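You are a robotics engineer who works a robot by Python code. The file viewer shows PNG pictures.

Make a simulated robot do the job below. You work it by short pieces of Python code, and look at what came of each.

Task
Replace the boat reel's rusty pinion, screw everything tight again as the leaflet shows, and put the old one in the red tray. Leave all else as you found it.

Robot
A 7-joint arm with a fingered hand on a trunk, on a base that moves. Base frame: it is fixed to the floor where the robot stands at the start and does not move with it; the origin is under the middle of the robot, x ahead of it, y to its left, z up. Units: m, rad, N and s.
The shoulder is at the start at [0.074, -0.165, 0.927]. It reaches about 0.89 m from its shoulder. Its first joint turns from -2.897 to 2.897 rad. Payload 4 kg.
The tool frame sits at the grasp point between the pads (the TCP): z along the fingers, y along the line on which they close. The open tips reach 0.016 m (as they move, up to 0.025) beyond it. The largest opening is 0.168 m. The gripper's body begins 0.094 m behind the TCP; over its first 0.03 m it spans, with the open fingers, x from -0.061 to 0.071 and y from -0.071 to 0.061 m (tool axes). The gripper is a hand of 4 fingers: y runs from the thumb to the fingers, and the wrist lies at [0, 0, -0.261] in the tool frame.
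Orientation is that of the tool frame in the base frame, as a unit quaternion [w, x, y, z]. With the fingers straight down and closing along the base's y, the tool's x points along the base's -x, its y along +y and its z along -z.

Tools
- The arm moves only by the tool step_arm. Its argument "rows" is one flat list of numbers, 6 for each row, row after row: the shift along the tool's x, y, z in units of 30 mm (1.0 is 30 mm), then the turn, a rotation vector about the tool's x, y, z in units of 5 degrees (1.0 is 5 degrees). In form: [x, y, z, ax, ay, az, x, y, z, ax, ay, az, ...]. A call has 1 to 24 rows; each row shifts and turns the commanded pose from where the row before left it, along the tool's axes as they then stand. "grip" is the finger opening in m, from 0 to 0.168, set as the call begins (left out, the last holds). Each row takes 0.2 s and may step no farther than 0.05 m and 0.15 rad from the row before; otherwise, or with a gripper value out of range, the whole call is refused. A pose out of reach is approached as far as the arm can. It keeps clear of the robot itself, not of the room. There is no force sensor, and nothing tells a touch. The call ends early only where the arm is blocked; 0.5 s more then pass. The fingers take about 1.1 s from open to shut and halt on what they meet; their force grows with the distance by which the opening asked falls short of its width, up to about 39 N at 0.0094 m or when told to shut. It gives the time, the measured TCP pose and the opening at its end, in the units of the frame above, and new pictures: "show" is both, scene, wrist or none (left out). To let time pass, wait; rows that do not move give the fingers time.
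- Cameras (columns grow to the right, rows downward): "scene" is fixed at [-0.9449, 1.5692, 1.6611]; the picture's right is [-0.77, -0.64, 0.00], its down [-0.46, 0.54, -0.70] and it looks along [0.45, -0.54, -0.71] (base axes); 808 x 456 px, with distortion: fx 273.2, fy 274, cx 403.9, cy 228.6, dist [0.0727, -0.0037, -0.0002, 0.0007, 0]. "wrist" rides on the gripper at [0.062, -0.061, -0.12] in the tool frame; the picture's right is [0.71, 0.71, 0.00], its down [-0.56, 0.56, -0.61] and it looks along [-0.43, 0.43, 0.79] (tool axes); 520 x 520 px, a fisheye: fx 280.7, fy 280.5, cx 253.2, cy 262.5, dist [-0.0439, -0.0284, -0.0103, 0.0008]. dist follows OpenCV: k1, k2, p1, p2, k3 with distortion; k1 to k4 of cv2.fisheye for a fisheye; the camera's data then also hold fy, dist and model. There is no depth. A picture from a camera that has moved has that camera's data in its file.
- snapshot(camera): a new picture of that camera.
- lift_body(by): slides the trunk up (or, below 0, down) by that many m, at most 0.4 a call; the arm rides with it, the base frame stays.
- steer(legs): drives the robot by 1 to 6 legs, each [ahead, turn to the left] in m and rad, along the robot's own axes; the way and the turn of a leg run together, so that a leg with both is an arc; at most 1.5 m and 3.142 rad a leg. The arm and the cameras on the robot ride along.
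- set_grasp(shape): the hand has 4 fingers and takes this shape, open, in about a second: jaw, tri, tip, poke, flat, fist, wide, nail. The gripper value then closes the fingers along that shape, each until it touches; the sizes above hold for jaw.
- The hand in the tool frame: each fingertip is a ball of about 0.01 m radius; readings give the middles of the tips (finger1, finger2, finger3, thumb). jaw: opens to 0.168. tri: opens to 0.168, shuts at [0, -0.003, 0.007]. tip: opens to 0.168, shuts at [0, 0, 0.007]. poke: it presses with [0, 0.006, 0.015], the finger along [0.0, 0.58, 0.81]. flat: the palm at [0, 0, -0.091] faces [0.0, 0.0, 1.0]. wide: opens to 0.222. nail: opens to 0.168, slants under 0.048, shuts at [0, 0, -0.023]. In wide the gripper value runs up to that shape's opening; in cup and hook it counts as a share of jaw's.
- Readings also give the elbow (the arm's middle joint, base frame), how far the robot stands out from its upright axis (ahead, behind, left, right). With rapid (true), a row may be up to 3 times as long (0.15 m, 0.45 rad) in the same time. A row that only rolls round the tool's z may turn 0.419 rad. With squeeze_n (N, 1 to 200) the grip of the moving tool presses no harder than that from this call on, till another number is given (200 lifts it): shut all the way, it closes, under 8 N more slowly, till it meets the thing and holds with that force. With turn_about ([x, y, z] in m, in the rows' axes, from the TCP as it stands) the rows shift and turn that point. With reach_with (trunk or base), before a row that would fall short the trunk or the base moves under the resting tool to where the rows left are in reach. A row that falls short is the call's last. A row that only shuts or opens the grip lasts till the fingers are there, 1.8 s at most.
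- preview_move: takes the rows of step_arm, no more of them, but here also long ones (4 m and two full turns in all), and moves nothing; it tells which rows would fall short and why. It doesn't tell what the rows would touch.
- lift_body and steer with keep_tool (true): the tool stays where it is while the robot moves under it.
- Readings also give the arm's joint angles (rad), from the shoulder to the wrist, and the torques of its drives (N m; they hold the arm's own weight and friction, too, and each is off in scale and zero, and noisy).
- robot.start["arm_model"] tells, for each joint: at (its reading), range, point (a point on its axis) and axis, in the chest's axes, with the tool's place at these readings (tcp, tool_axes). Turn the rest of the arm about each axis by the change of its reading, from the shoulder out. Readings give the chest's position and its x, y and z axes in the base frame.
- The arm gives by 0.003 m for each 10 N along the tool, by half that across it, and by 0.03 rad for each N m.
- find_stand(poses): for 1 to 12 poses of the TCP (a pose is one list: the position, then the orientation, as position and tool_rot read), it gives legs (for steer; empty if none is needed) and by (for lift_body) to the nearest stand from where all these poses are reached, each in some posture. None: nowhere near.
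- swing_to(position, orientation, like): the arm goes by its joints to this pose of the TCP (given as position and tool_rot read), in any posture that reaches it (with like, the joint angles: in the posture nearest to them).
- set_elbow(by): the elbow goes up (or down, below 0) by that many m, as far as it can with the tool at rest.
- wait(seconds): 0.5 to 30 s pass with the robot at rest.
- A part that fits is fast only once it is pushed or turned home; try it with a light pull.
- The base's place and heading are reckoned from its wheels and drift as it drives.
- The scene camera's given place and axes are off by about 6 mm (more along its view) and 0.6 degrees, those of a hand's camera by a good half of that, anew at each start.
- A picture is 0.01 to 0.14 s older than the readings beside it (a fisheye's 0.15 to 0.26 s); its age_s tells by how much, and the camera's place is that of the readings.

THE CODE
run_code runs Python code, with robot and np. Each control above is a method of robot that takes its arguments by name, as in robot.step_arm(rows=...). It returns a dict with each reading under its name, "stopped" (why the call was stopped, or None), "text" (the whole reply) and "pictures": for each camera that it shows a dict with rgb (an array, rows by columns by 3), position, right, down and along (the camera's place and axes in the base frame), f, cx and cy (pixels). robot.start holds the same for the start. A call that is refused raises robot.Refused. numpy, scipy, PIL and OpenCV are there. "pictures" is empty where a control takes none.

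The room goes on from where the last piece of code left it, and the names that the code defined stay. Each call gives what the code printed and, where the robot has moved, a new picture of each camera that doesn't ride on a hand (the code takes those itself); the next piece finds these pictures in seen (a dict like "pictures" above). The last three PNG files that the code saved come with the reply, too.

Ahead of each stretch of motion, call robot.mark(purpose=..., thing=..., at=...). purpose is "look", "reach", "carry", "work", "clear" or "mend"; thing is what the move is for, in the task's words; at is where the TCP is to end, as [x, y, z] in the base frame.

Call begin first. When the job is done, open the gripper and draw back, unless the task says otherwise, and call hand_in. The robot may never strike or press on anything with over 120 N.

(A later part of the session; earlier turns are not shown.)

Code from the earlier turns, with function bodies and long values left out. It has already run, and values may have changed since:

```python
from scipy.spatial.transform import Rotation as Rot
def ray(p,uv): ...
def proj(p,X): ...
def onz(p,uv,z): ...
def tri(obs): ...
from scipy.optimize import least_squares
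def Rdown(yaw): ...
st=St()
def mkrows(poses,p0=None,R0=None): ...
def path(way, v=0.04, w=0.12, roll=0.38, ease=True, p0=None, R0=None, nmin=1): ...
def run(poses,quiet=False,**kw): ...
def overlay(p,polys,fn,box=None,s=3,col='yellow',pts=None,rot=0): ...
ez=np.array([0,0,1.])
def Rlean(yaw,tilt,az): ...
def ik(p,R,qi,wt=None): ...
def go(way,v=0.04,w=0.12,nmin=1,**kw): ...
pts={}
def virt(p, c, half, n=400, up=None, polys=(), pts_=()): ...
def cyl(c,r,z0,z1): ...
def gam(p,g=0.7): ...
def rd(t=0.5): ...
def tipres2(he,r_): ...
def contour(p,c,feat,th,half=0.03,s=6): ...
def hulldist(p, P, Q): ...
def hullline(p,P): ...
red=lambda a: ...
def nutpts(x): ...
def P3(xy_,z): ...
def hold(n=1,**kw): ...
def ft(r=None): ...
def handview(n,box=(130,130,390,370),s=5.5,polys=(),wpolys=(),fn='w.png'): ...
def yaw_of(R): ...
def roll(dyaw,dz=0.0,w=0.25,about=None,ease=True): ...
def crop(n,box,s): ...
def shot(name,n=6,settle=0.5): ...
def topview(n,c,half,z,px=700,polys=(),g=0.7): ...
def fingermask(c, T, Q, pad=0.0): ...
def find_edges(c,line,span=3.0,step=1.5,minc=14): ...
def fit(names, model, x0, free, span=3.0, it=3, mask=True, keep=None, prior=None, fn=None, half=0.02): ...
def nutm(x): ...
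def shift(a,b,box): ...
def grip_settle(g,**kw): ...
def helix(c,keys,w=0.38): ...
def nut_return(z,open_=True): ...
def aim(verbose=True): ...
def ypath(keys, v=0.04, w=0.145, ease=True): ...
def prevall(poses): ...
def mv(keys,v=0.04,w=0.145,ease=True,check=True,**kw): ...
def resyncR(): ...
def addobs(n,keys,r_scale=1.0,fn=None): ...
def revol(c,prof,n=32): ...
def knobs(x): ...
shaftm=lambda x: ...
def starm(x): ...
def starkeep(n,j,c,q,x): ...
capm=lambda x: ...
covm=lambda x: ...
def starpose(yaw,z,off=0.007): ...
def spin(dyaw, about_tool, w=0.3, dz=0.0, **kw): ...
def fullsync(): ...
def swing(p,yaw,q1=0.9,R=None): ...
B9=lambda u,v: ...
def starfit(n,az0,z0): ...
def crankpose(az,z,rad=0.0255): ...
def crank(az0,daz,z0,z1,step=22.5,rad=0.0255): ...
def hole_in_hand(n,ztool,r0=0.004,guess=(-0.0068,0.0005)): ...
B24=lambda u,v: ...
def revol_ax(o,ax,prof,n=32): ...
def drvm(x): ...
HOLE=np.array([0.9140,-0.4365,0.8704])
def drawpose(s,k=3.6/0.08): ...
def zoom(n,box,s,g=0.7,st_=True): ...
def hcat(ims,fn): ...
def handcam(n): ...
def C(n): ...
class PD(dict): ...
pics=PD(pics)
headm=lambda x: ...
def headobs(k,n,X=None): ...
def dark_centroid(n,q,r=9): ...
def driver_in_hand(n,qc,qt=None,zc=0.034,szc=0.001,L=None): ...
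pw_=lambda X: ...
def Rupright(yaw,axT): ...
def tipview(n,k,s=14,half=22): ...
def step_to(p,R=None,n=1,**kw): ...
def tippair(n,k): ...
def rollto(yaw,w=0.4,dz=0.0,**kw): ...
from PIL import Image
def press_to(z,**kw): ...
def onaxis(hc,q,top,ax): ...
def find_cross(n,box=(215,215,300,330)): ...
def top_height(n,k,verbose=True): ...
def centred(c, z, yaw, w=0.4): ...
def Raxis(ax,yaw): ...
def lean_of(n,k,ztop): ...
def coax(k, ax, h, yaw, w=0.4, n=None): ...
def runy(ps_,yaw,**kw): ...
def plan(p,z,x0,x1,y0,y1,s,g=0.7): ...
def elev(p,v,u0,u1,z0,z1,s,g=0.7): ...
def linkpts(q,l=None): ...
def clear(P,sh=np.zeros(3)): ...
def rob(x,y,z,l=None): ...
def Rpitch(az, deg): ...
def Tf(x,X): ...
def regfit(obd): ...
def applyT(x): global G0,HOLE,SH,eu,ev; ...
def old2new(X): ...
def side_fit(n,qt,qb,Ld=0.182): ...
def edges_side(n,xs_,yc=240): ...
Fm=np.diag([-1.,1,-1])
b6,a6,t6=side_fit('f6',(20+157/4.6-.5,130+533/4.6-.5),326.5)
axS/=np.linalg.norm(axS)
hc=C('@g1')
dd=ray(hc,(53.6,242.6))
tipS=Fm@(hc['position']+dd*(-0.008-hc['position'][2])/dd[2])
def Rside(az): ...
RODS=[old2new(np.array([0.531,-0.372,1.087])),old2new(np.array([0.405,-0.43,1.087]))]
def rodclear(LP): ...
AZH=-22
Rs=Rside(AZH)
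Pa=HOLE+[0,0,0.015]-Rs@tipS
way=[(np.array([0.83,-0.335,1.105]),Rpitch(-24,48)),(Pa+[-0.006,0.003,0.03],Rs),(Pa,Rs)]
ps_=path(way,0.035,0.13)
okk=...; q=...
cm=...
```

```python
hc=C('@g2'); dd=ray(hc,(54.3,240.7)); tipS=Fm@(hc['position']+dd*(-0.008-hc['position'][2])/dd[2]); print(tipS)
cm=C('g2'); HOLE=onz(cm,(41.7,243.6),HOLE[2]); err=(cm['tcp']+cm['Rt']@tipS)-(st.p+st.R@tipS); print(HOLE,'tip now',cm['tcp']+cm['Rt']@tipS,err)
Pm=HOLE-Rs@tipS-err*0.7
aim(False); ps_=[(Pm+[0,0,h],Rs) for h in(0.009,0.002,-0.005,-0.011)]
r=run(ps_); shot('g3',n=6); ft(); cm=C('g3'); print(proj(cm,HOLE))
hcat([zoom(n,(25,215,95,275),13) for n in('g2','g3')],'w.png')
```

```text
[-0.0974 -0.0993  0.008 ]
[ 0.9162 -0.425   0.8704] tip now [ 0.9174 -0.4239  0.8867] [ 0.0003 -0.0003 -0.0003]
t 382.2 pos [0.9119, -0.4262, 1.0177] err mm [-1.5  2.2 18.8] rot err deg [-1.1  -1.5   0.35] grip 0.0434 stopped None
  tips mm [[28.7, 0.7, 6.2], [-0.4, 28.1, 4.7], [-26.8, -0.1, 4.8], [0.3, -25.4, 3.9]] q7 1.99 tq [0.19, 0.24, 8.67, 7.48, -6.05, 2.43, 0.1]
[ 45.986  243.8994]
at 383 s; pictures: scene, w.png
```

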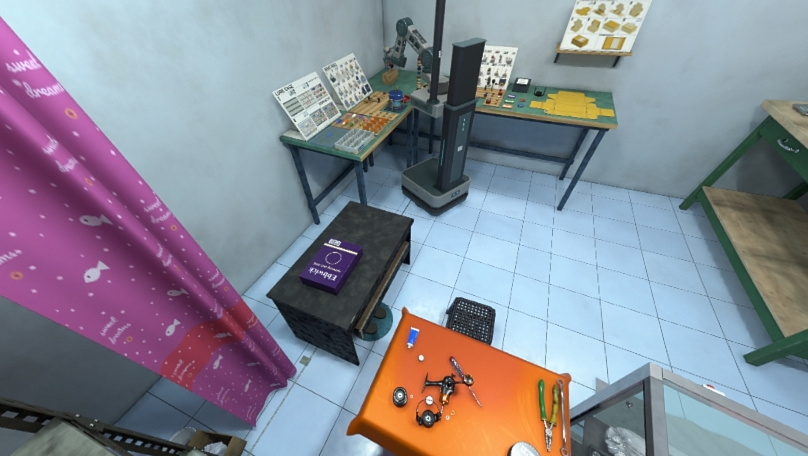

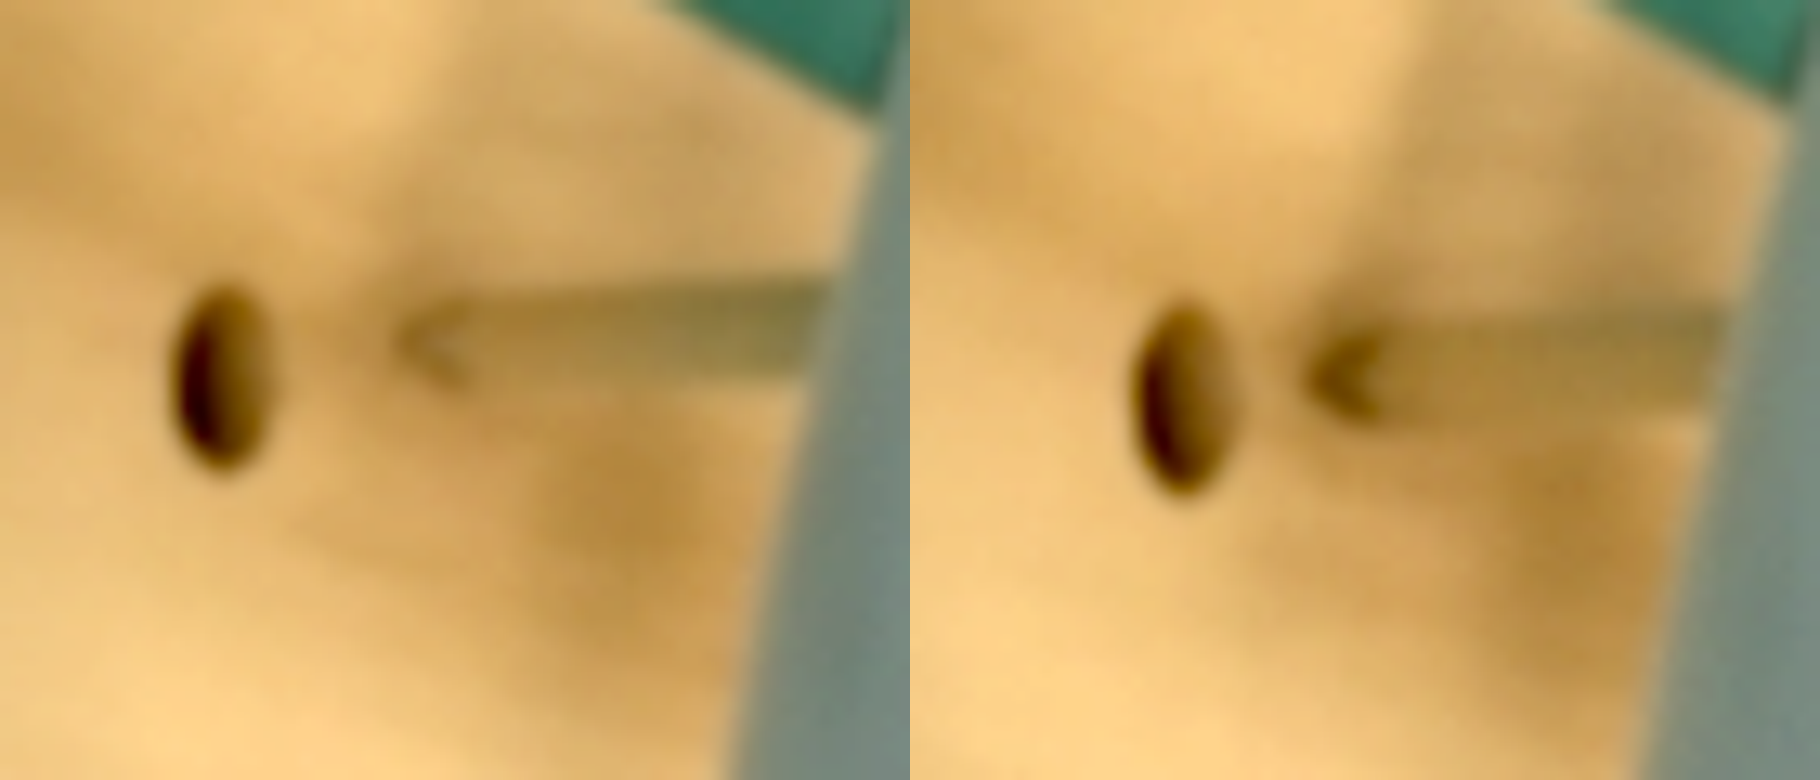

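```python
cm=C('g3'); Xt=onz(cm,(54.9,243.6),HOLE[2]-0.0005); tipS=cm['Rt'].T@(Xt-cm['tcp']); print(Xt,Xt-HOLE,tipS,Fm@tipS)
# axis again from the true tip and the handle's outline
def side_fit2(n,tipT_):
    hc=C('@'+n); A,_=edges_side(n,range(242,276,3)); _,B=edges_side(n,range(228,300,3)); Q=np.r_[A,B]; t_=Fm@tipT_; f_=np.array(pics[n]['last']['fingertips'])@Fm
    def geo(x): 
        a_=np.array([np.cos(x[0]),np.sin(x[0]),x[1]]); a_/=np.linalg.norm(a_); return t_-a_*x[2],a_
    def f(x):
        b,a_=geo(x); D=ray(hc,Q); nn=np.cross(D,a_); nn/=np.linalg.norm(nn,axis=1)[:,None]; dist=np.abs(nn@(b-hc['position']))
        s_=np.array([onaxis(hc,q,b,a_)[0] for q in Q]); rr=np.interp(s_,[0,0.016,0.057,0.08],[0.0105,0.0142,0.0137,0.0102])*x[3]
        d_=f_-b; d_-=np.outer(d_@a_,a_); d_=np.linalg.norm(d_,axis=1)
        return np.r_[(dist-rr)*1000/0.5,(proj(hc,b)[0]-332)/1.0,(x[3]-1)/0.02,(d_-d_.mean())*1000/0.8]
    s=least_squares(f,[np.radians(-45),-0.05,0.19,1],x_scale=[1e-2,1e-2,1e-3,1e-2],loss='soft_l1'); b,a_=geo(s.x); print('butt',b,'axis',a_,'L',s.x[2],'scale',s.x[3],np.std(s.fun)); return Fm@a_
ax2=side_fit2('g3',tipS); print(ax2,axS,np.degrees(np.arccos(ax2@axS)))
```

```text
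[ 0.9229 -0.4348  0.8699] [ 0.0066 -0.0098 -0.0005] [-0.1086 -0.1002  0.0155] [ 0.1086 -0.1002 -0.0155]
butt [-0.0308  0.0267  0.0012] axis [ 0.7368 -0.6704 -0.088 ] L 0.1892306974374096 scale 1.0307867715094017 9.769254699204737
[-0.7368 -0.6704  0.088 ] [-0.7211 -0.691   0.0501] 2.6324868258517844
at 383 s; pictures: none, as the robot has not moved
```

```python
axS=ax2; Rold=Rs; Rs=Rside(AZH); aim()
Pm=HOLE-Rs@tipS
ps_=[(st.p+[0,0,0.012],Rold),(st.p+[0,0,0.024],Rold)]+path([(Pm+[0,0,0.005],Rs)],0.008,0.03,p0=st.p+[0,0,0.024],R0=Rold)
r=run(ps_); shot('g4',n=6); ft(); cm=C('g4'); print(proj(cm,HOLE),proj(cm,cm['tcp']+cm['Rt']@tipS),cm['tcp']+cm['Rt']@tipS-HOLE)
hcat([zoom(n,(25,215,95,275),13) for n in('g3','g4')],'w.png')
```

```text
aim-tracked mm [0.8 0.3 0.2]
t 384.5 pos [0.9141, -0.4246, 1.0251] err mm [0.5 0.4 1.1] rot err deg [-0.17  0.11  0.17] grip 0.0445 stopped None
  tips mm [[29.1, 0.0, 5.4], [-0.4, 28.1, 4.7], [-27.6, -0.2, 4.8], [-0.1, -25.5, 4.0]] q7 1.731 tq [0.05, 0.14, -20.06, -4.26, 1.68, -0.85, 0.04]
[ 50.5013 244.6347] [ 54.9 243.6] [0.0006 0.0002 0.0058]
at 385 s; pictures: scene, w.png
```

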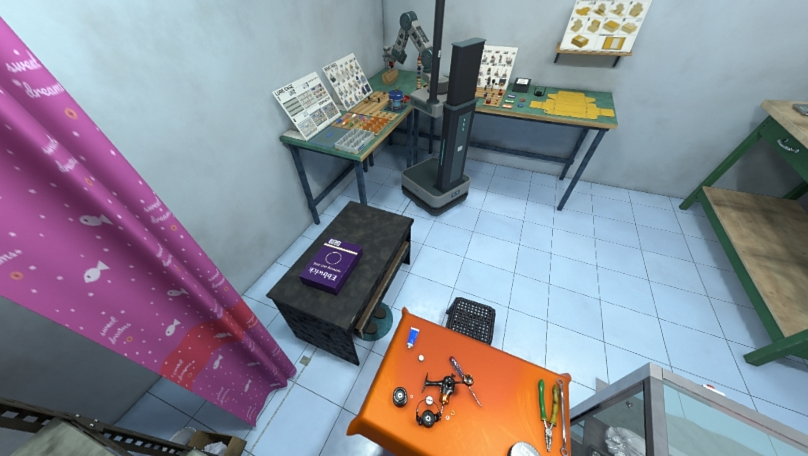

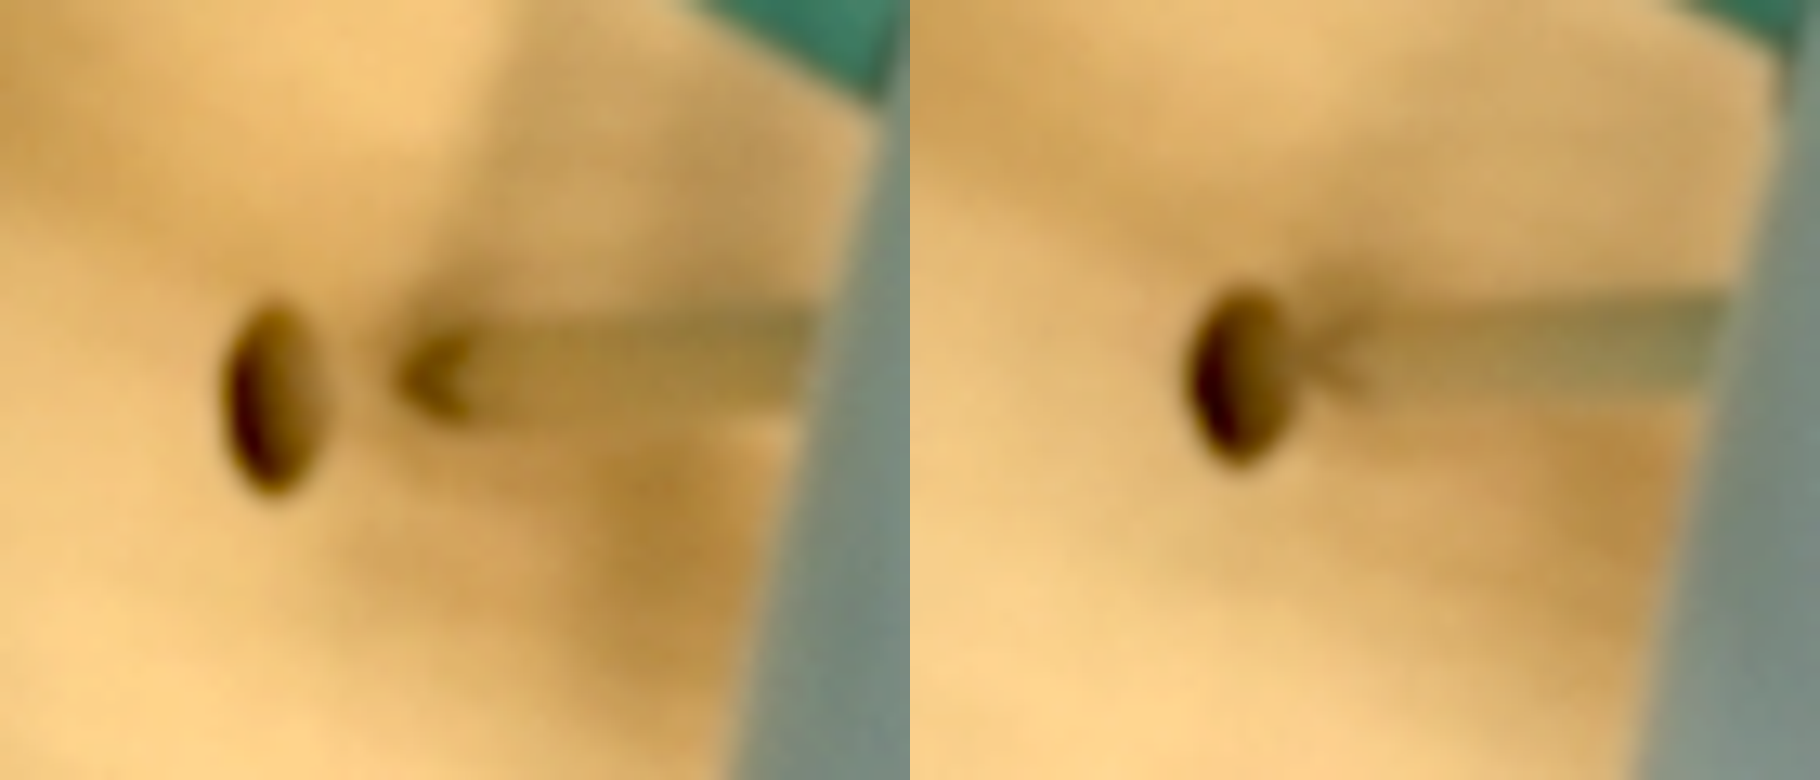

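```python
def down_check(dz,n):
    r=run([(st.p+[0,0,-dz*k/n],st.R) for k in range(1,n+1)],quiet=True); e=np.array(r['position'])-st.p; print('z',r['position'][2],'err',np.round(e*1000,1),'tq',r['joint torques'],'q5',r['joint angles'][4]); return e[2]
t=robot.preview_move(rows=mkrows([(st.p-[0,0,0.07],st.R)]))['text']; print(t[:200])
e=down_check(0.011,3)
if e<0.002:
    e=down_check(0.025,3)
    if e<0.003: e=down_check(0.025,4)
shot('g5',n=6); ft(); cm=C('g5'); print('tip z',(cm['tcp']+cm['Rt']@tipS))
Image.fromarray(gam(pics['g5'])['rgb']).resize((1040,1040),Image.LANCZOS).save('w.png')
```

```text
every row is in reach
fingertips at the last pose, as now bent (base frame): [[0.928, -0.41, 0.974], [0.913, -0.447, 0.972], [0.91, -0.443, 0.933], [0.924, -0.408, 0.936]]
z 1.0136 err [-0.   1.8  0.6] tq [-0.31, 0.93, -20.33, -4.02, 1.82, -0.81, 0.06] q5 1.004
z 0.9889 err [-0.4  1.7  0.9] tq [-0.79, 0.02, -21.22, -3.79, 1.9, -0.64, 0.1] q5 1.127
z 0.9623 err [-0.1  1.4 -0.7] tq [0.23, -0.34, -21.74, -3.15, 1.98, -0.5, 0.1] q5 1.255
  tips mm [[29.1, 0.0, 5.4], [-0.4, 28.1, 4.7], [-27.6, -0.2, 4.8], [-0.1, -25.5, 4.0]] q7 2.094 tq [-0.24, 0.24, -22.32, -3.13, 1.93, -0.51, 0.05]
tip z [ 0.9162 -0.424   0.8138]
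at 389 s; pictures: scene, w.png
```

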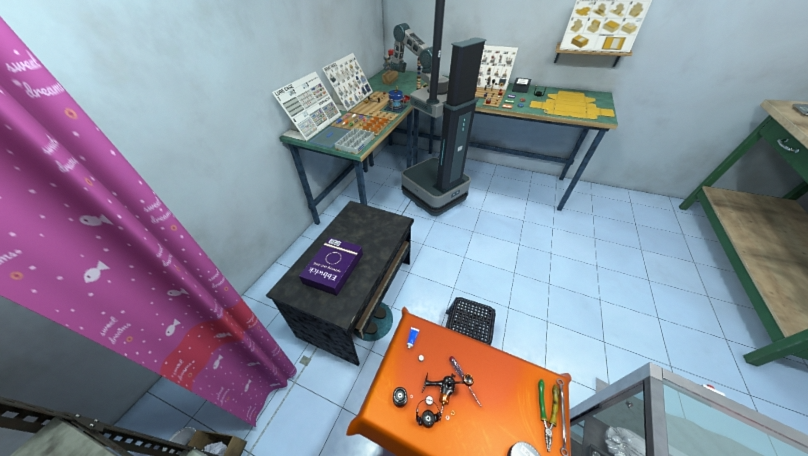

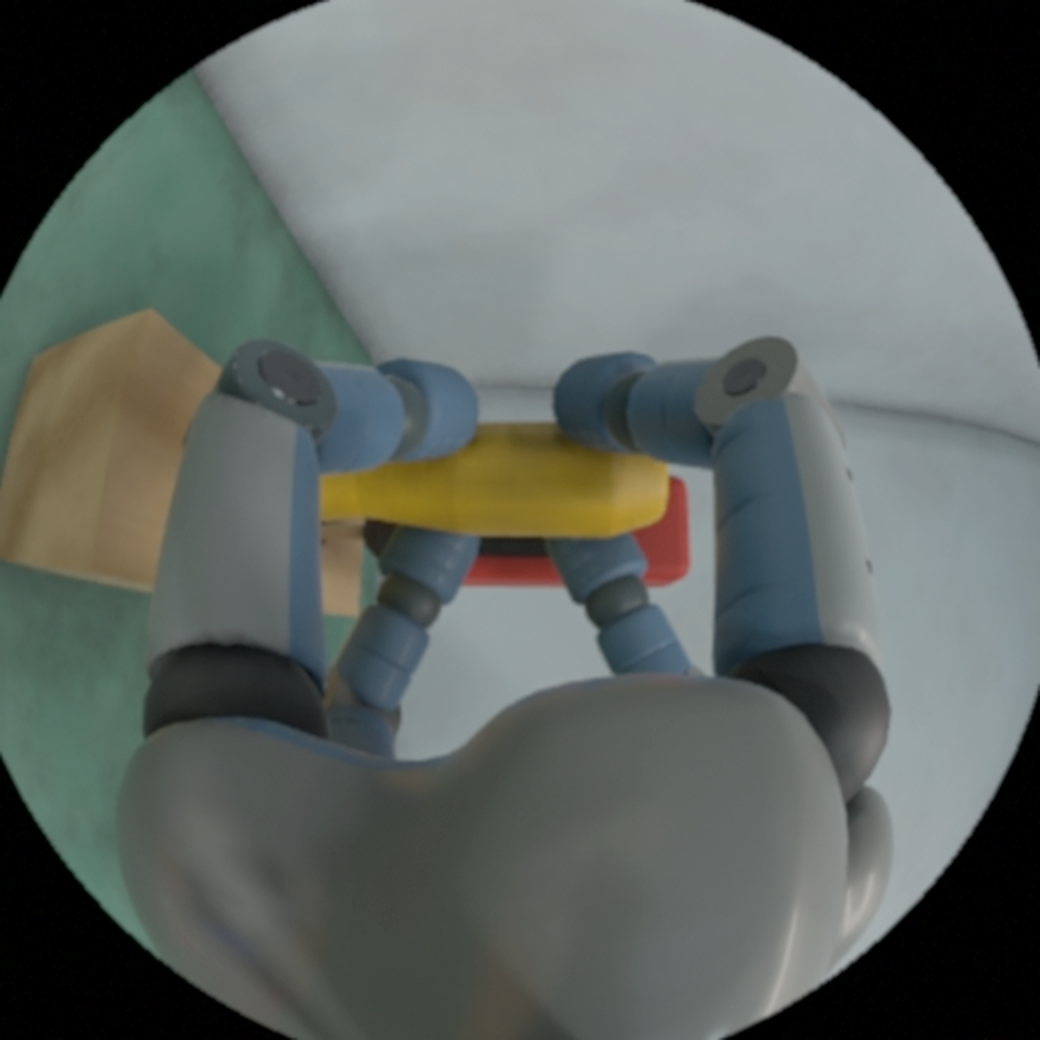

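```python
e=down_check(0.007,2)
r=hold(grip=0.095,quiet=True); ft(r)
robot.mark(purpose='clear',thing='screwdriver in its holder',at=[float(x) for x in st.p-st.R[:,2]*0.07])
r=go([(st.p-st.R[:,2]*0.065+[0,0,0.012],st.R)],v=0.025); print(r['joint angles'])
shot('g6',n=12); ft()
Image.fromarray(gam(pics['g6'])['rgb']).resize((1040,1040),Image.LANCZOS).save('w.png')
RED=old2new(np.array([0.94,-0.515,0.93]))
hcat([virt(gam(C('g6')),RED,0.11,900),virt(gam(C('g6')),P3(RED[:2],0.905),0.04,900)],'s.png')
```

```text
z 0.9549 err [ 0.8 -0.1 -1.1] tq [0.48, -0.77, -21.71, -2.91, 1.8, -0.52, 0.05] q5 1.279
  tips mm [[58.6, -0.3, 6.5], [-0.4, 57.3, 6.5], [-56.8, -0.2, 6.4], [0.1, -57.6, 7.1]] q7 2.112 tq [0.22, 0.1, -21.09, -2.89, 1.79, -0.36, 0.06]
t 391.9 pos [0.8541, -0.4009, 0.9739] err mm [0.6 0.  0.2] rot err deg [ 0.01 -0.07 -0.23] grip 0.0956 stopped None
[0.681, -1.262, 0.984, 2.18, 1.47, -0.791, 2.349]
  tips mm [[57.1, 0.0, 6.4], [-0.4, 57.3, 6.5], [-57.1, 0.4, 6.8], [0.1, -57.6, 7.1]] q7 2.351 tq [-0.3, 0.39, -19.91, -2.04, 2.19, -0.12, 0.03]
at 392 s; pictures: scene, w.png, s.png
```

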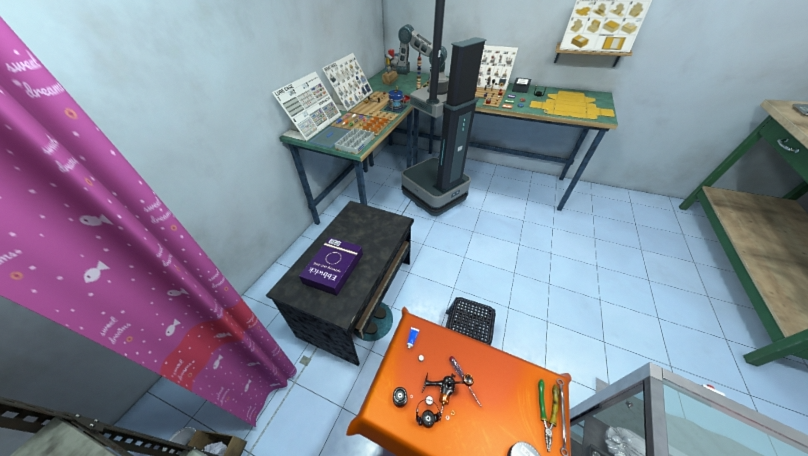

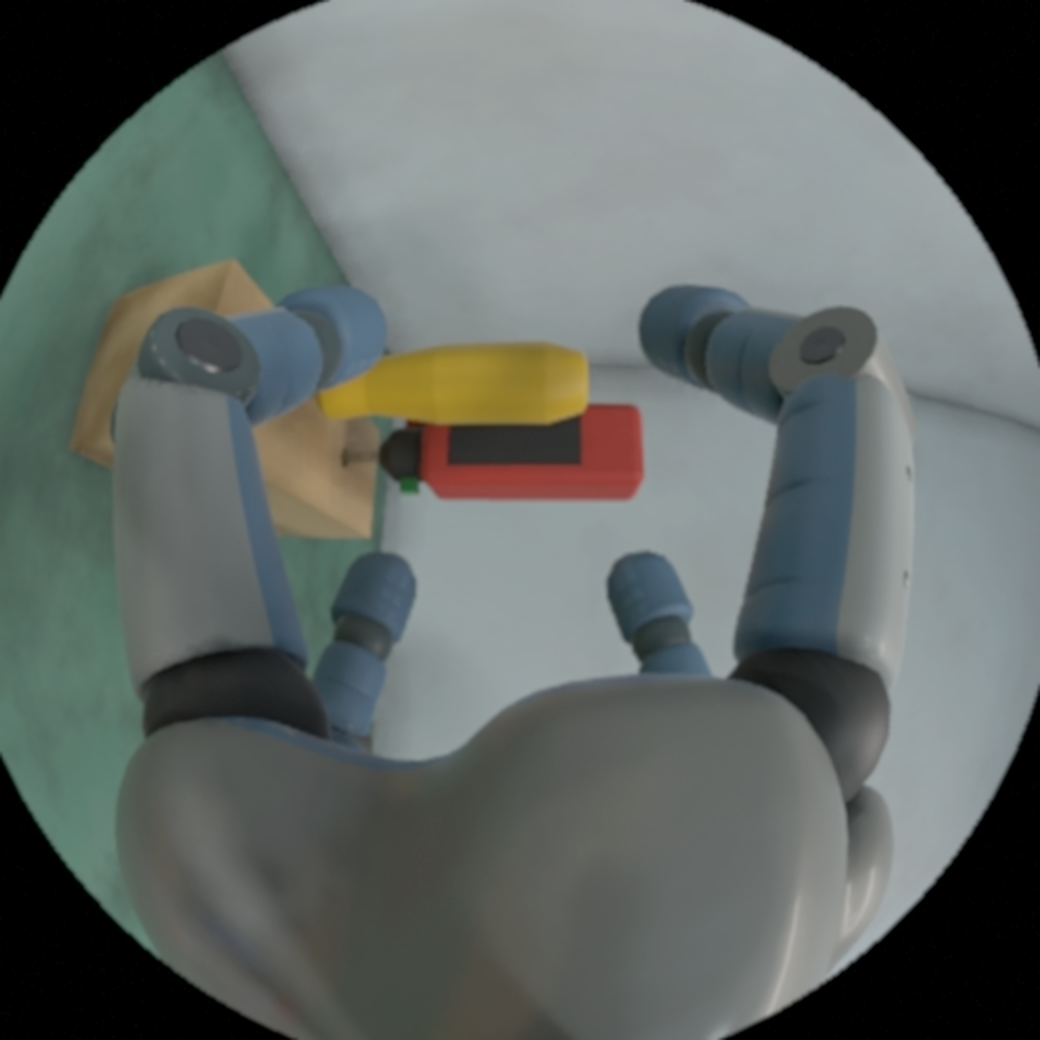

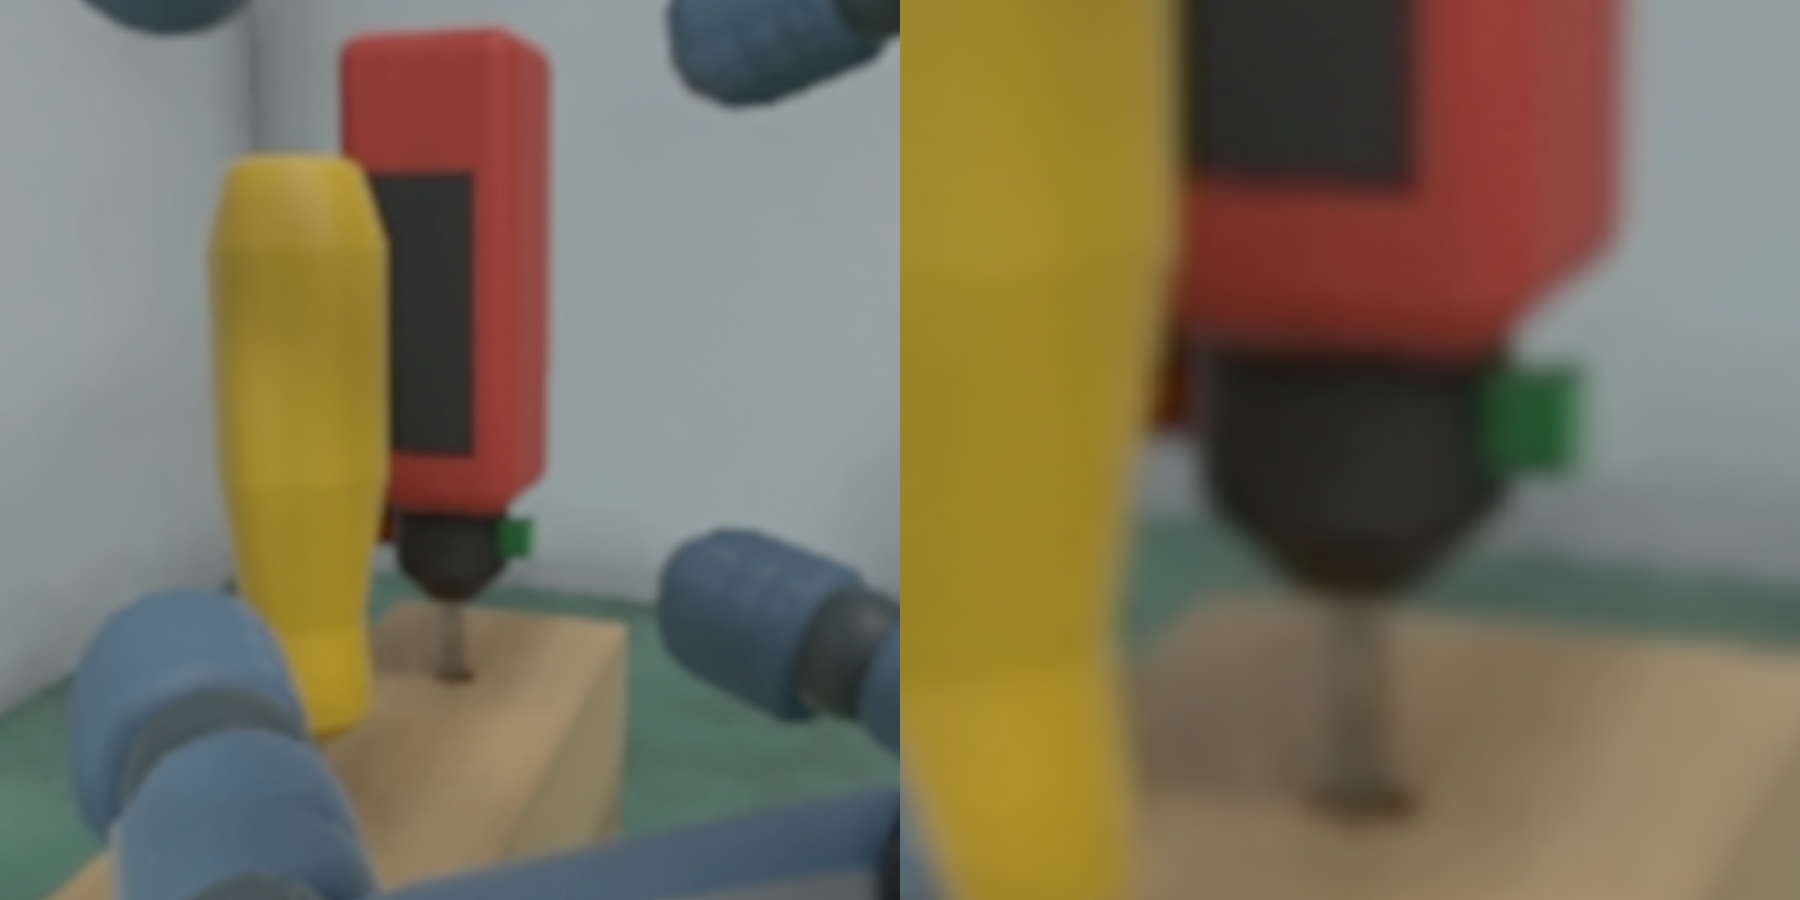

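```python
robot.mark(purpose='reach',thing='screwdriver, from above',at=[0.915,-0.425,0.96])
aim(False)
Pp=np.array([0.905,-0.418,1.030]); Rp=Rlean(-118,12,-17)
mid=Rot.from_matrix(st.R)*Rot.from_rotvec(Rot.from_matrix(st.R.T@Rp).as_rotvec()*0.5)
way=[(np.array([0.855,-0.395,1.035]),mid.as_matrix()),(Pp,Rp)]
ps_=path(way,0.035,0.14); prevall(ps_); print(len(ps_))
# fingers against the two drivers
def fingerpts(op):
    r_=op/2+0.01; pr=[(r_,0.007),(r_+0.018,-0.018),(r_+0.036,-0.042),(0.05,-0.10)]; o=[]
    for a0 in(0,90,180,270):
        for (r1,z1),(r2,z2) in zip(pr[:-1],pr[1:]):
            for s in np.linspace(0,1,5): rr=r1+(r2-r1)*s; o.append([rr*np.cos(np.radians(a0)),rr*np.sin(np.radians(a0)),z1+(z2-z1)*s])
    return np.array(o)
def cyl_d(P,c,r,ztop): 
    dr=np.maximum(np.linalg.norm(P[:,:2]-np.array(c)[:2],axis=1)-r,0); return np.hypot(dr,np.maximum(P[:,2]-ztop,0)).min()
YT=onz(C('g6'),(294,192),0.994); print('red',RED,'top',onaxis(C('g6'),(321,223),P3(RED[:2],0),ez))
q=np.array(st.last['joint angles']); o=[]
for p,R in ps_:
    P=p+fingerpts(0.08)@R.T; q,e=ik(p,R,q,[.1]*7); o.append((round(cyl_d(P,HOLE+[0.009,0.004,0],0.015,0.995)-0.011,3),round(cyl_d(P,RED,0.026,1.035)-0.012,3),*rodclear(linkpts(q))))
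print(np.array(o),np.round(q,2))
```

```text
12
red [ 0.9435 -0.5031  0.93  ] top (np.float64(1.0276437256021311), np.float64(0.004032720497854123))
[[0.046 0.074 0.098 0.114]
 [0.049 0.07  0.094 0.114]
 [0.051 0.066 0.095 0.114]
 [0.053 0.064 0.113 0.115]
 [0.058 0.063 0.143 0.116]
 [0.062 0.063 0.177 0.115]
 [0.053 0.052 0.197 0.115]
 [0.047 0.042 0.187 0.113]
 [0.041 0.034 0.174 0.111]
 [0.036 0.027 0.155 0.112]
 [0.032 0.023 0.133 0.12 ]
 [0.031 0.023 0.125 0.125]] [ 0.38 -0.38  0.78  0.85  0.09  1.31  0.21]
at 392 s; pictures: scene
```

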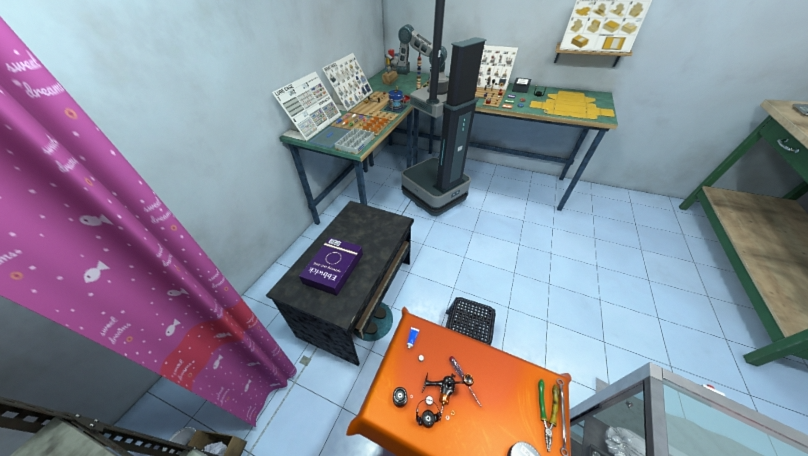

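```python
r=run(ps_,grip=0.062); st.yaw=-118; print(r['joint angles'])
shot('g7',n=8); ft()
handview('g7',box=(130,130,390,370),s=5)
q=find_cross('g7',box=(200,170,320,300)); print(q)
```

```text
t 395.3 pos [0.9035, -0.418, 1.03] err mm [-1.5  0.   0. ] rot err deg [0.25 0.15 0.13] grip 0.0627 stopped None
[0.367, -0.349, 0.757, 0.878, 0.059, 1.302, 0.23]
  tips mm [[39.6, 0.1, 6.4], [-0.1, 39.2, 6.5], [-39.7, 0.6, 5.8], [0.2, -41.4, 5.7]] q7 0.227 tq [0.2, 0.03, -25.57, -6.56, 0.04, -0.32, -0.04]
code86:5: RuntimeWarning: invalid value encountered in divide
  w=np.clip(np.percentile(a,70)*0.75-a,0,None); Y,X=np.mgrid[y0-r:y0+r+1,x0-r-4:x0+r+5]; return np.array([(w*X).sum(),(w*Y).sum()])/w.sum()
Traceback (most recent call last):
  File "code158", line 4, in <module>
    q=find_cross('g7',box=(200,170,320,300)); print(q)
  File "code115", line 8, in find_cross
    return dark_centroid(n,q,r=8)
  File "code86", line 4, in dark_centroid
    g=pics[n]['rgb'][...,0].astype(float); x0,y0=int(round(q[0])),int(round(q[1])); a=g[y0-r:y0+r+1,x0-r-4:x0+r+5]
                                                     ~~~~~^^^^^^
ValueError: cannot convert float NaN to integer
at 396 s; pictures: scene, w.png
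```

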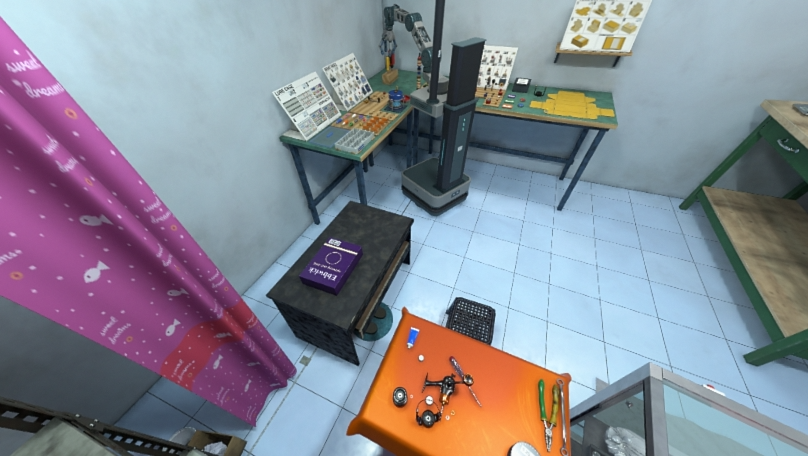

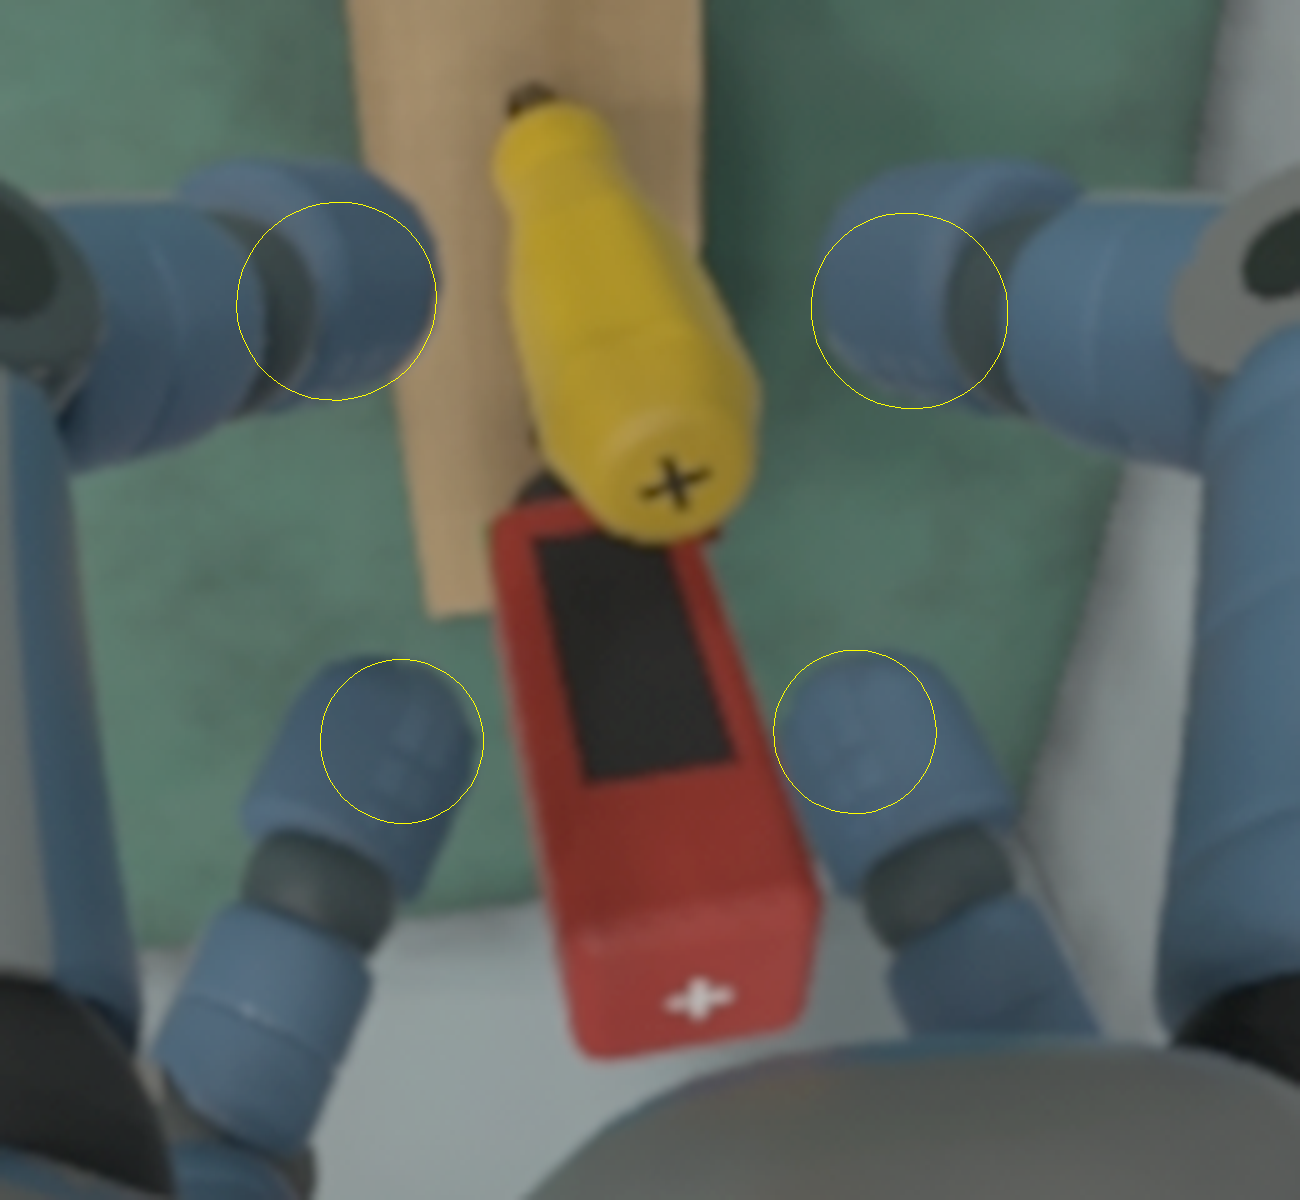

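```python
qc=dark_centroid('g7',(264.7,226.1),r=7); print(qc)
Xtop,res=tri([(C('g7'),qc),(C('g6'),(293.0,191.3))]); print(Xtop,res,Xtop-HOLE, onz(C('g7'),qc,0.994)-HOLE)
def handle_outline(top,ax):
    return revol_ax(top,-ax,[(0.0108,0),(0.0146,0.016),(0.0141,0.058),(0.0105,0.082),(0.0113,0.099)],40)
def ymask(n):
    rgb=pics[n]['rgb'].astype(np.float32); return ((rgb[...,0]+rgb[...,1])/2-rgb[...,2])/(rgb.sum(2)/3+5)
cm=C('g7'); print('hole',proj(cm,HOLE),(130+531/5-.5,130+100/5-.5))
ax=Xtop-(HOLE-[0,0,0.033]); ax/=np.linalg.norm(ax); print(ax,np.degrees(np.arccos(ax[2])),np.degrees(np.arctan2(ax[1],ax[0])))
ims=[]
for n,box in(('g7',(215,135,300,250)),('g6',(150,150,310,230))):
    cm=gam(C(n)); hm=handle_outline(Xtop,ax); ims.append(overlay(cm,[hm[i*41:(i+1)*41] for i in range(5)],'x.png',box,7))
hcat(ims,'w.png')
```

```text
[265.3113 226.5842]
[ 0.9206 -0.4286  0.9961] [array([-0.6,  0.4]), array([-0.1, -0.6])] [ 0.0044 -0.0036  0.1257] [ 0.0056 -0.0047  0.1236]
hole [236.1649 151.3054] (235.7, 149.5)
[ 0.0276 -0.0225  0.9994] 2.0389942904402303 -39.18979025317403
at 396 s; pictures: x.png, w.png
```

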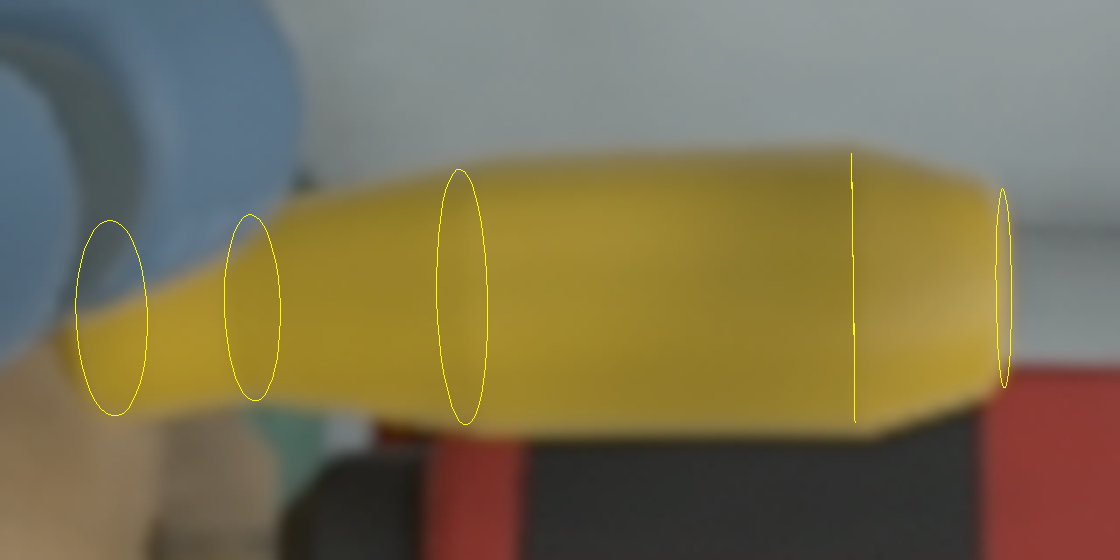

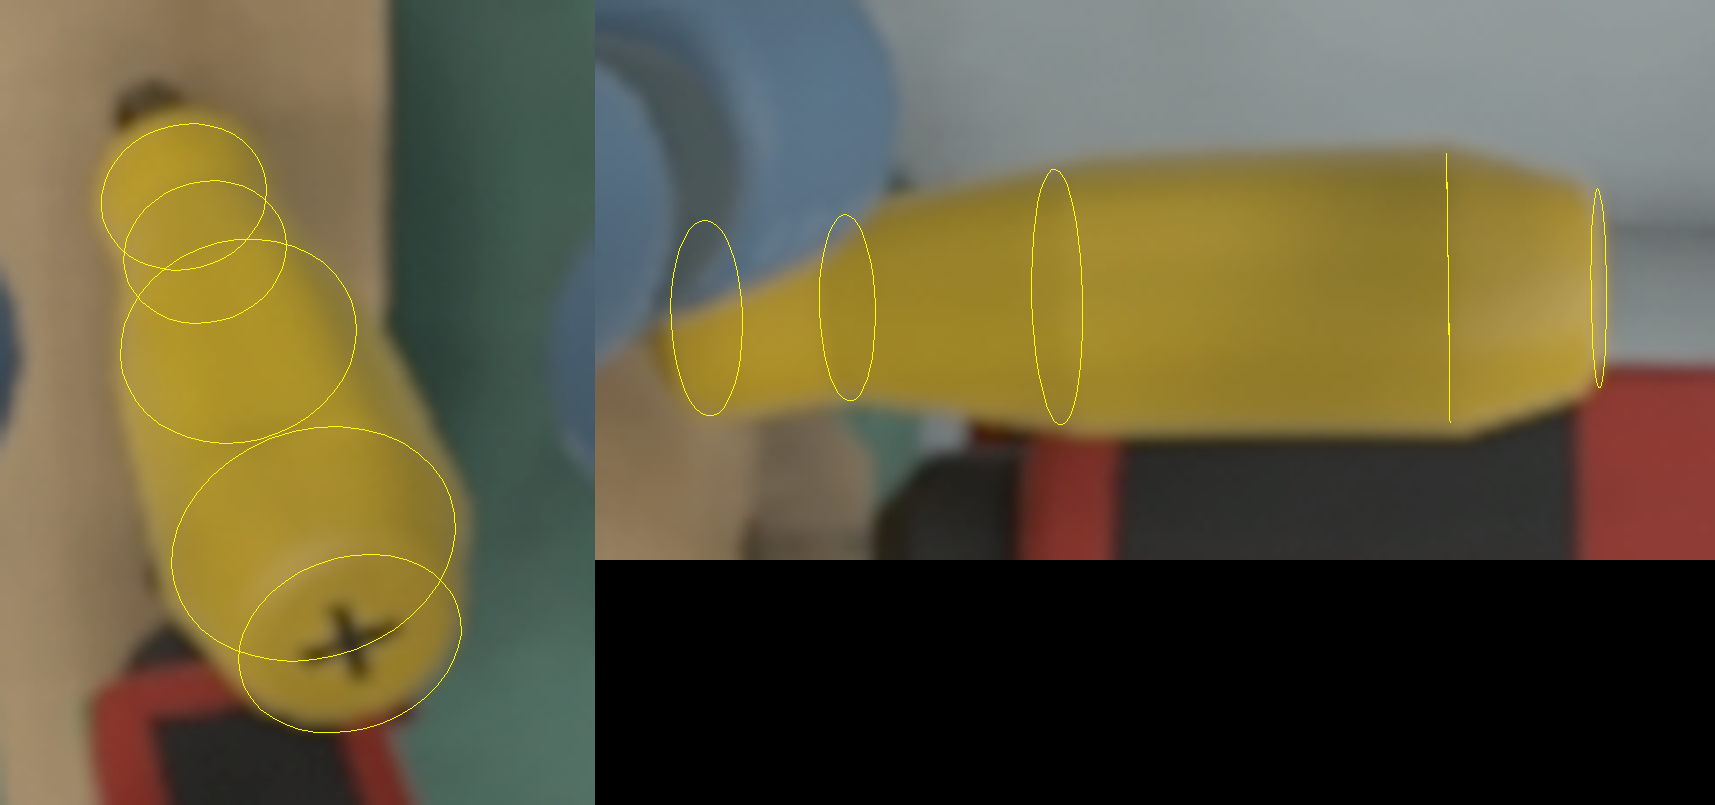

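```python
PIV=HOLE-[0,0,0.033]
def holdpose(tilt,h,az=-22,yaw=-118,hand=None):
    a=np.radians(az); ax=np.array([-np.cos(a)*np.sin(np.radians(tilt)),-np.sin(a)*np.sin(np.radians(tilt)),np.cos(np.radians(tilt))])
    return PIV+ax*h,Rlean(yaw,tilt if hand is None else hand,az)
for z in(0.962,0.955):
    for hand in(2,2.5,3,3.5):
        P,R=holdpose(2,z-PIV[2],hand=hand); t=robot.preview_move(rows=mkrows(path([(P,R)],0.02,0.05)))['text']; print(z,hand,t[:170].replace('\n',' '))
hd=np.array(st.last['chest axes'][0])
for k in('sB','sL','sF'):
  for sh in(0,0.015):
    P=P3(pts[k][:2],1.045)-hd*sh; ps_=path([(P+[0.1,0,0.03],Rdown(-140)),(P,Rdown(-145))],0.1,0.3,ease=False)+[(P,Rdown(y)) for y in(-100,-55,-10,35,80,125)]
    t=robot.preview_move(rows=mkrows(ps_))['text']; print(k,sh,t[:250].replace('\n',' '))
```

```text
0.962 2 every row is in reach fingertips at the last pose, as now bent (base frame): [[0.931, -0.387, 0.956], [0.948, -0.441, 0.956], [0.894, -0.458, 0.956], [0.876, -0.403, 0.95
0.962 2.5 every row is in reach fingertips at the last pose, as now bent (base frame): [[0.931, -0.387, 0.956], [0.948, -0.441, 0.957], [0.894, -0.458, 0.956], [0.876, -0.403, 0.95
0.962 3 every row is in reach fingertips at the last pose, as now bent (base frame): [[0.931, -0.387, 0.956], [0.948, -0.441, 0.957], [0.894, -0.458, 0.956], [0.876, -0.403, 0.95
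0.962 3.5 every row is in reach fingertips at the last pose, as now bent (base frame): [[0.931, -0.387, 0.956], [0.948, -0.441, 0.957], [0.894, -0.458, 0.956], [0.876, -0.403, 0.95
0.955 2 every row is in reach fingertips at the last pose, as now bent (base frame): [[0.931, -0.387, 0.949], [0.948, -0.441, 0.949], [0.894, -0.458, 0.949], [0.876, -0.403, 0.94
0.955 2.5 every row is in reach fingertips at the last pose, as now bent (base frame): [[0.931, -0.387, 0.949], [0.948, -0.441, 0.95], [0.894, -0.458, 0.949], [0.877, -0.404, 0.947
0.955 3 every row is in reach fingertips at the last pose, as now bent (base frame): [[0.931, -0.387, 0.949], [0.948, -0.441, 0.95], [0.894, -0.458, 0.949], [0.877, -0.404, 0.947
0.955 3.5 every row is in reach fingertips at the last pose, as now bent (base frame): [[0.931, -0.387, 0.949], [0.948, -0.441, 0.95], [0.894, -0.458, 0.949], [0.877, -0.403, 0.947
sB 0 every row is in reach fingertips at the last pose, as now bent (base frame): [[0.575, -0.09, 1.04], [0.519, -0.08, 1.039], [0.529, -0.024, 1.04], [0.586, -0.033, 1.04]]
sB 0.015 every row is in reach fingertips at the last pose, as now bent (base frame): [[0.56, -0.087, 1.04], [0.505, -0.077, 1.039], [0.514, -0.021, 1.04], [0.571, -0.031, 1.04]]
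sL 0 every row is in reach fingertips at the last pose, as now bent (base frame): [[0.495, -0.023, 1.04], [0.44, -0.013, 1.039], [0.449, 0.042, 1.04], [0.506, 0.033, 1.04]]
sL 0.015 every row is in reach fingertips at the last pose, as now bent (base frame): [[0.481, -0.021, 1.04], [0.425, -0.011, 1.039], [0.435, 0.045, 1.04], [0.491, 0.036, 1.04]]
sF 0 every row is in reach fingertips at the last pose, as now bent (base frame): [[0.469, -0.124, 1.04], [0.413, -0.114, 1.039], [0.423, -0.058, 1.04], [0.479, -0.067, 1.04]]
sF 0.015 every row is in reach fingertips at the last pose, as now bent (base frame): [[0.454, -0.121, 1.039], [0.398, -0.112, 1.038], [0.408, -0.056, 1.04], [0.465, -0.065, 1.04]]
at 396 s; pictures: scene
```

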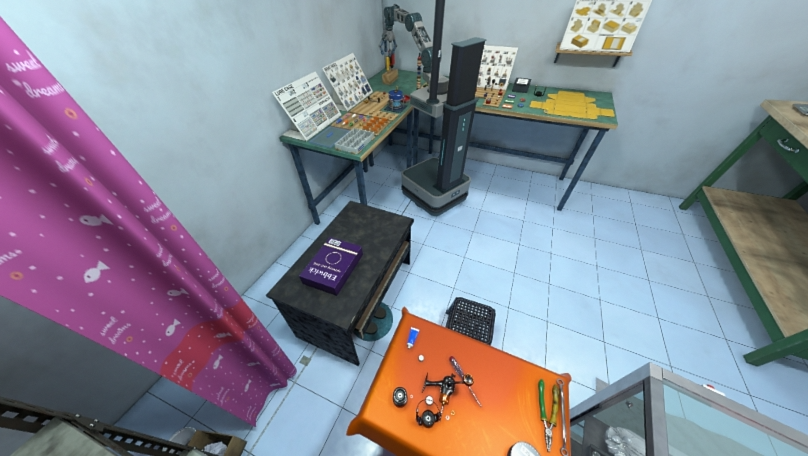

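```python
er=np.array([np.cos(np.radians(-28)),np.sin(np.radians(-28)),0]); aim()
PC,RC_=holdpose(2,0.962-PIV[2],az=-28)
way=[(P3(HOLE[:2],0.992)-er*0.006,Rlean(-118,6,-28)),(P3(HOLE[:2],0.973)-er*0.0195,Rlean(-118,3,-28)),(PC,RC_)]
ps_=path(way[:2],0.012,0.05); ps_+=path(way[2:],0.007,0.05,p0=way[1][0],R0=way[1][1]); print(len(ps_),PC)
r=runy(ps_,-118); print(r['joint angles'])
shot('g8',n=8); ft()
def top_in(n,q,zt):
    qc=dark_centroid(n,dark_centroid(n,q,r=8),r=8); return onz(C(n),qc,zt),qc
cm=C('g8'); qp=proj(cm,PIV+(PC-PIV)/np.linalg.norm(PC-PIV)*0.1588); print(qp)
handview('g8',box=(150,130,360,340),s=5)
```

```text
aim-tracked mm [0.4 0.7 0. ]
11 [ 0.9124 -0.4229  0.9619]
t 399.0 pos [0.911, -0.4229, 0.9621] err mm [-1.4  0.   0.2] rot err deg [-0.05 -0.16  0.16] grip 0.0627 stopped None
[0.099, 0.031, 1.203, 0.284, -0.106, 1.618, 0.279]
  tips mm [[39.6, 0.1, 6.4], [-0.1, 39.2, 6.5], [-39.7, 0.6, 5.8], [0.2, -41.4, 5.7]] q7 0.278 tq [0.12, 0.01, -28.27, -6.26, 0.02, -0.04, 0.02]
[259.8267 290.974 ]
at 400 s; pictures: scene, w.png
```

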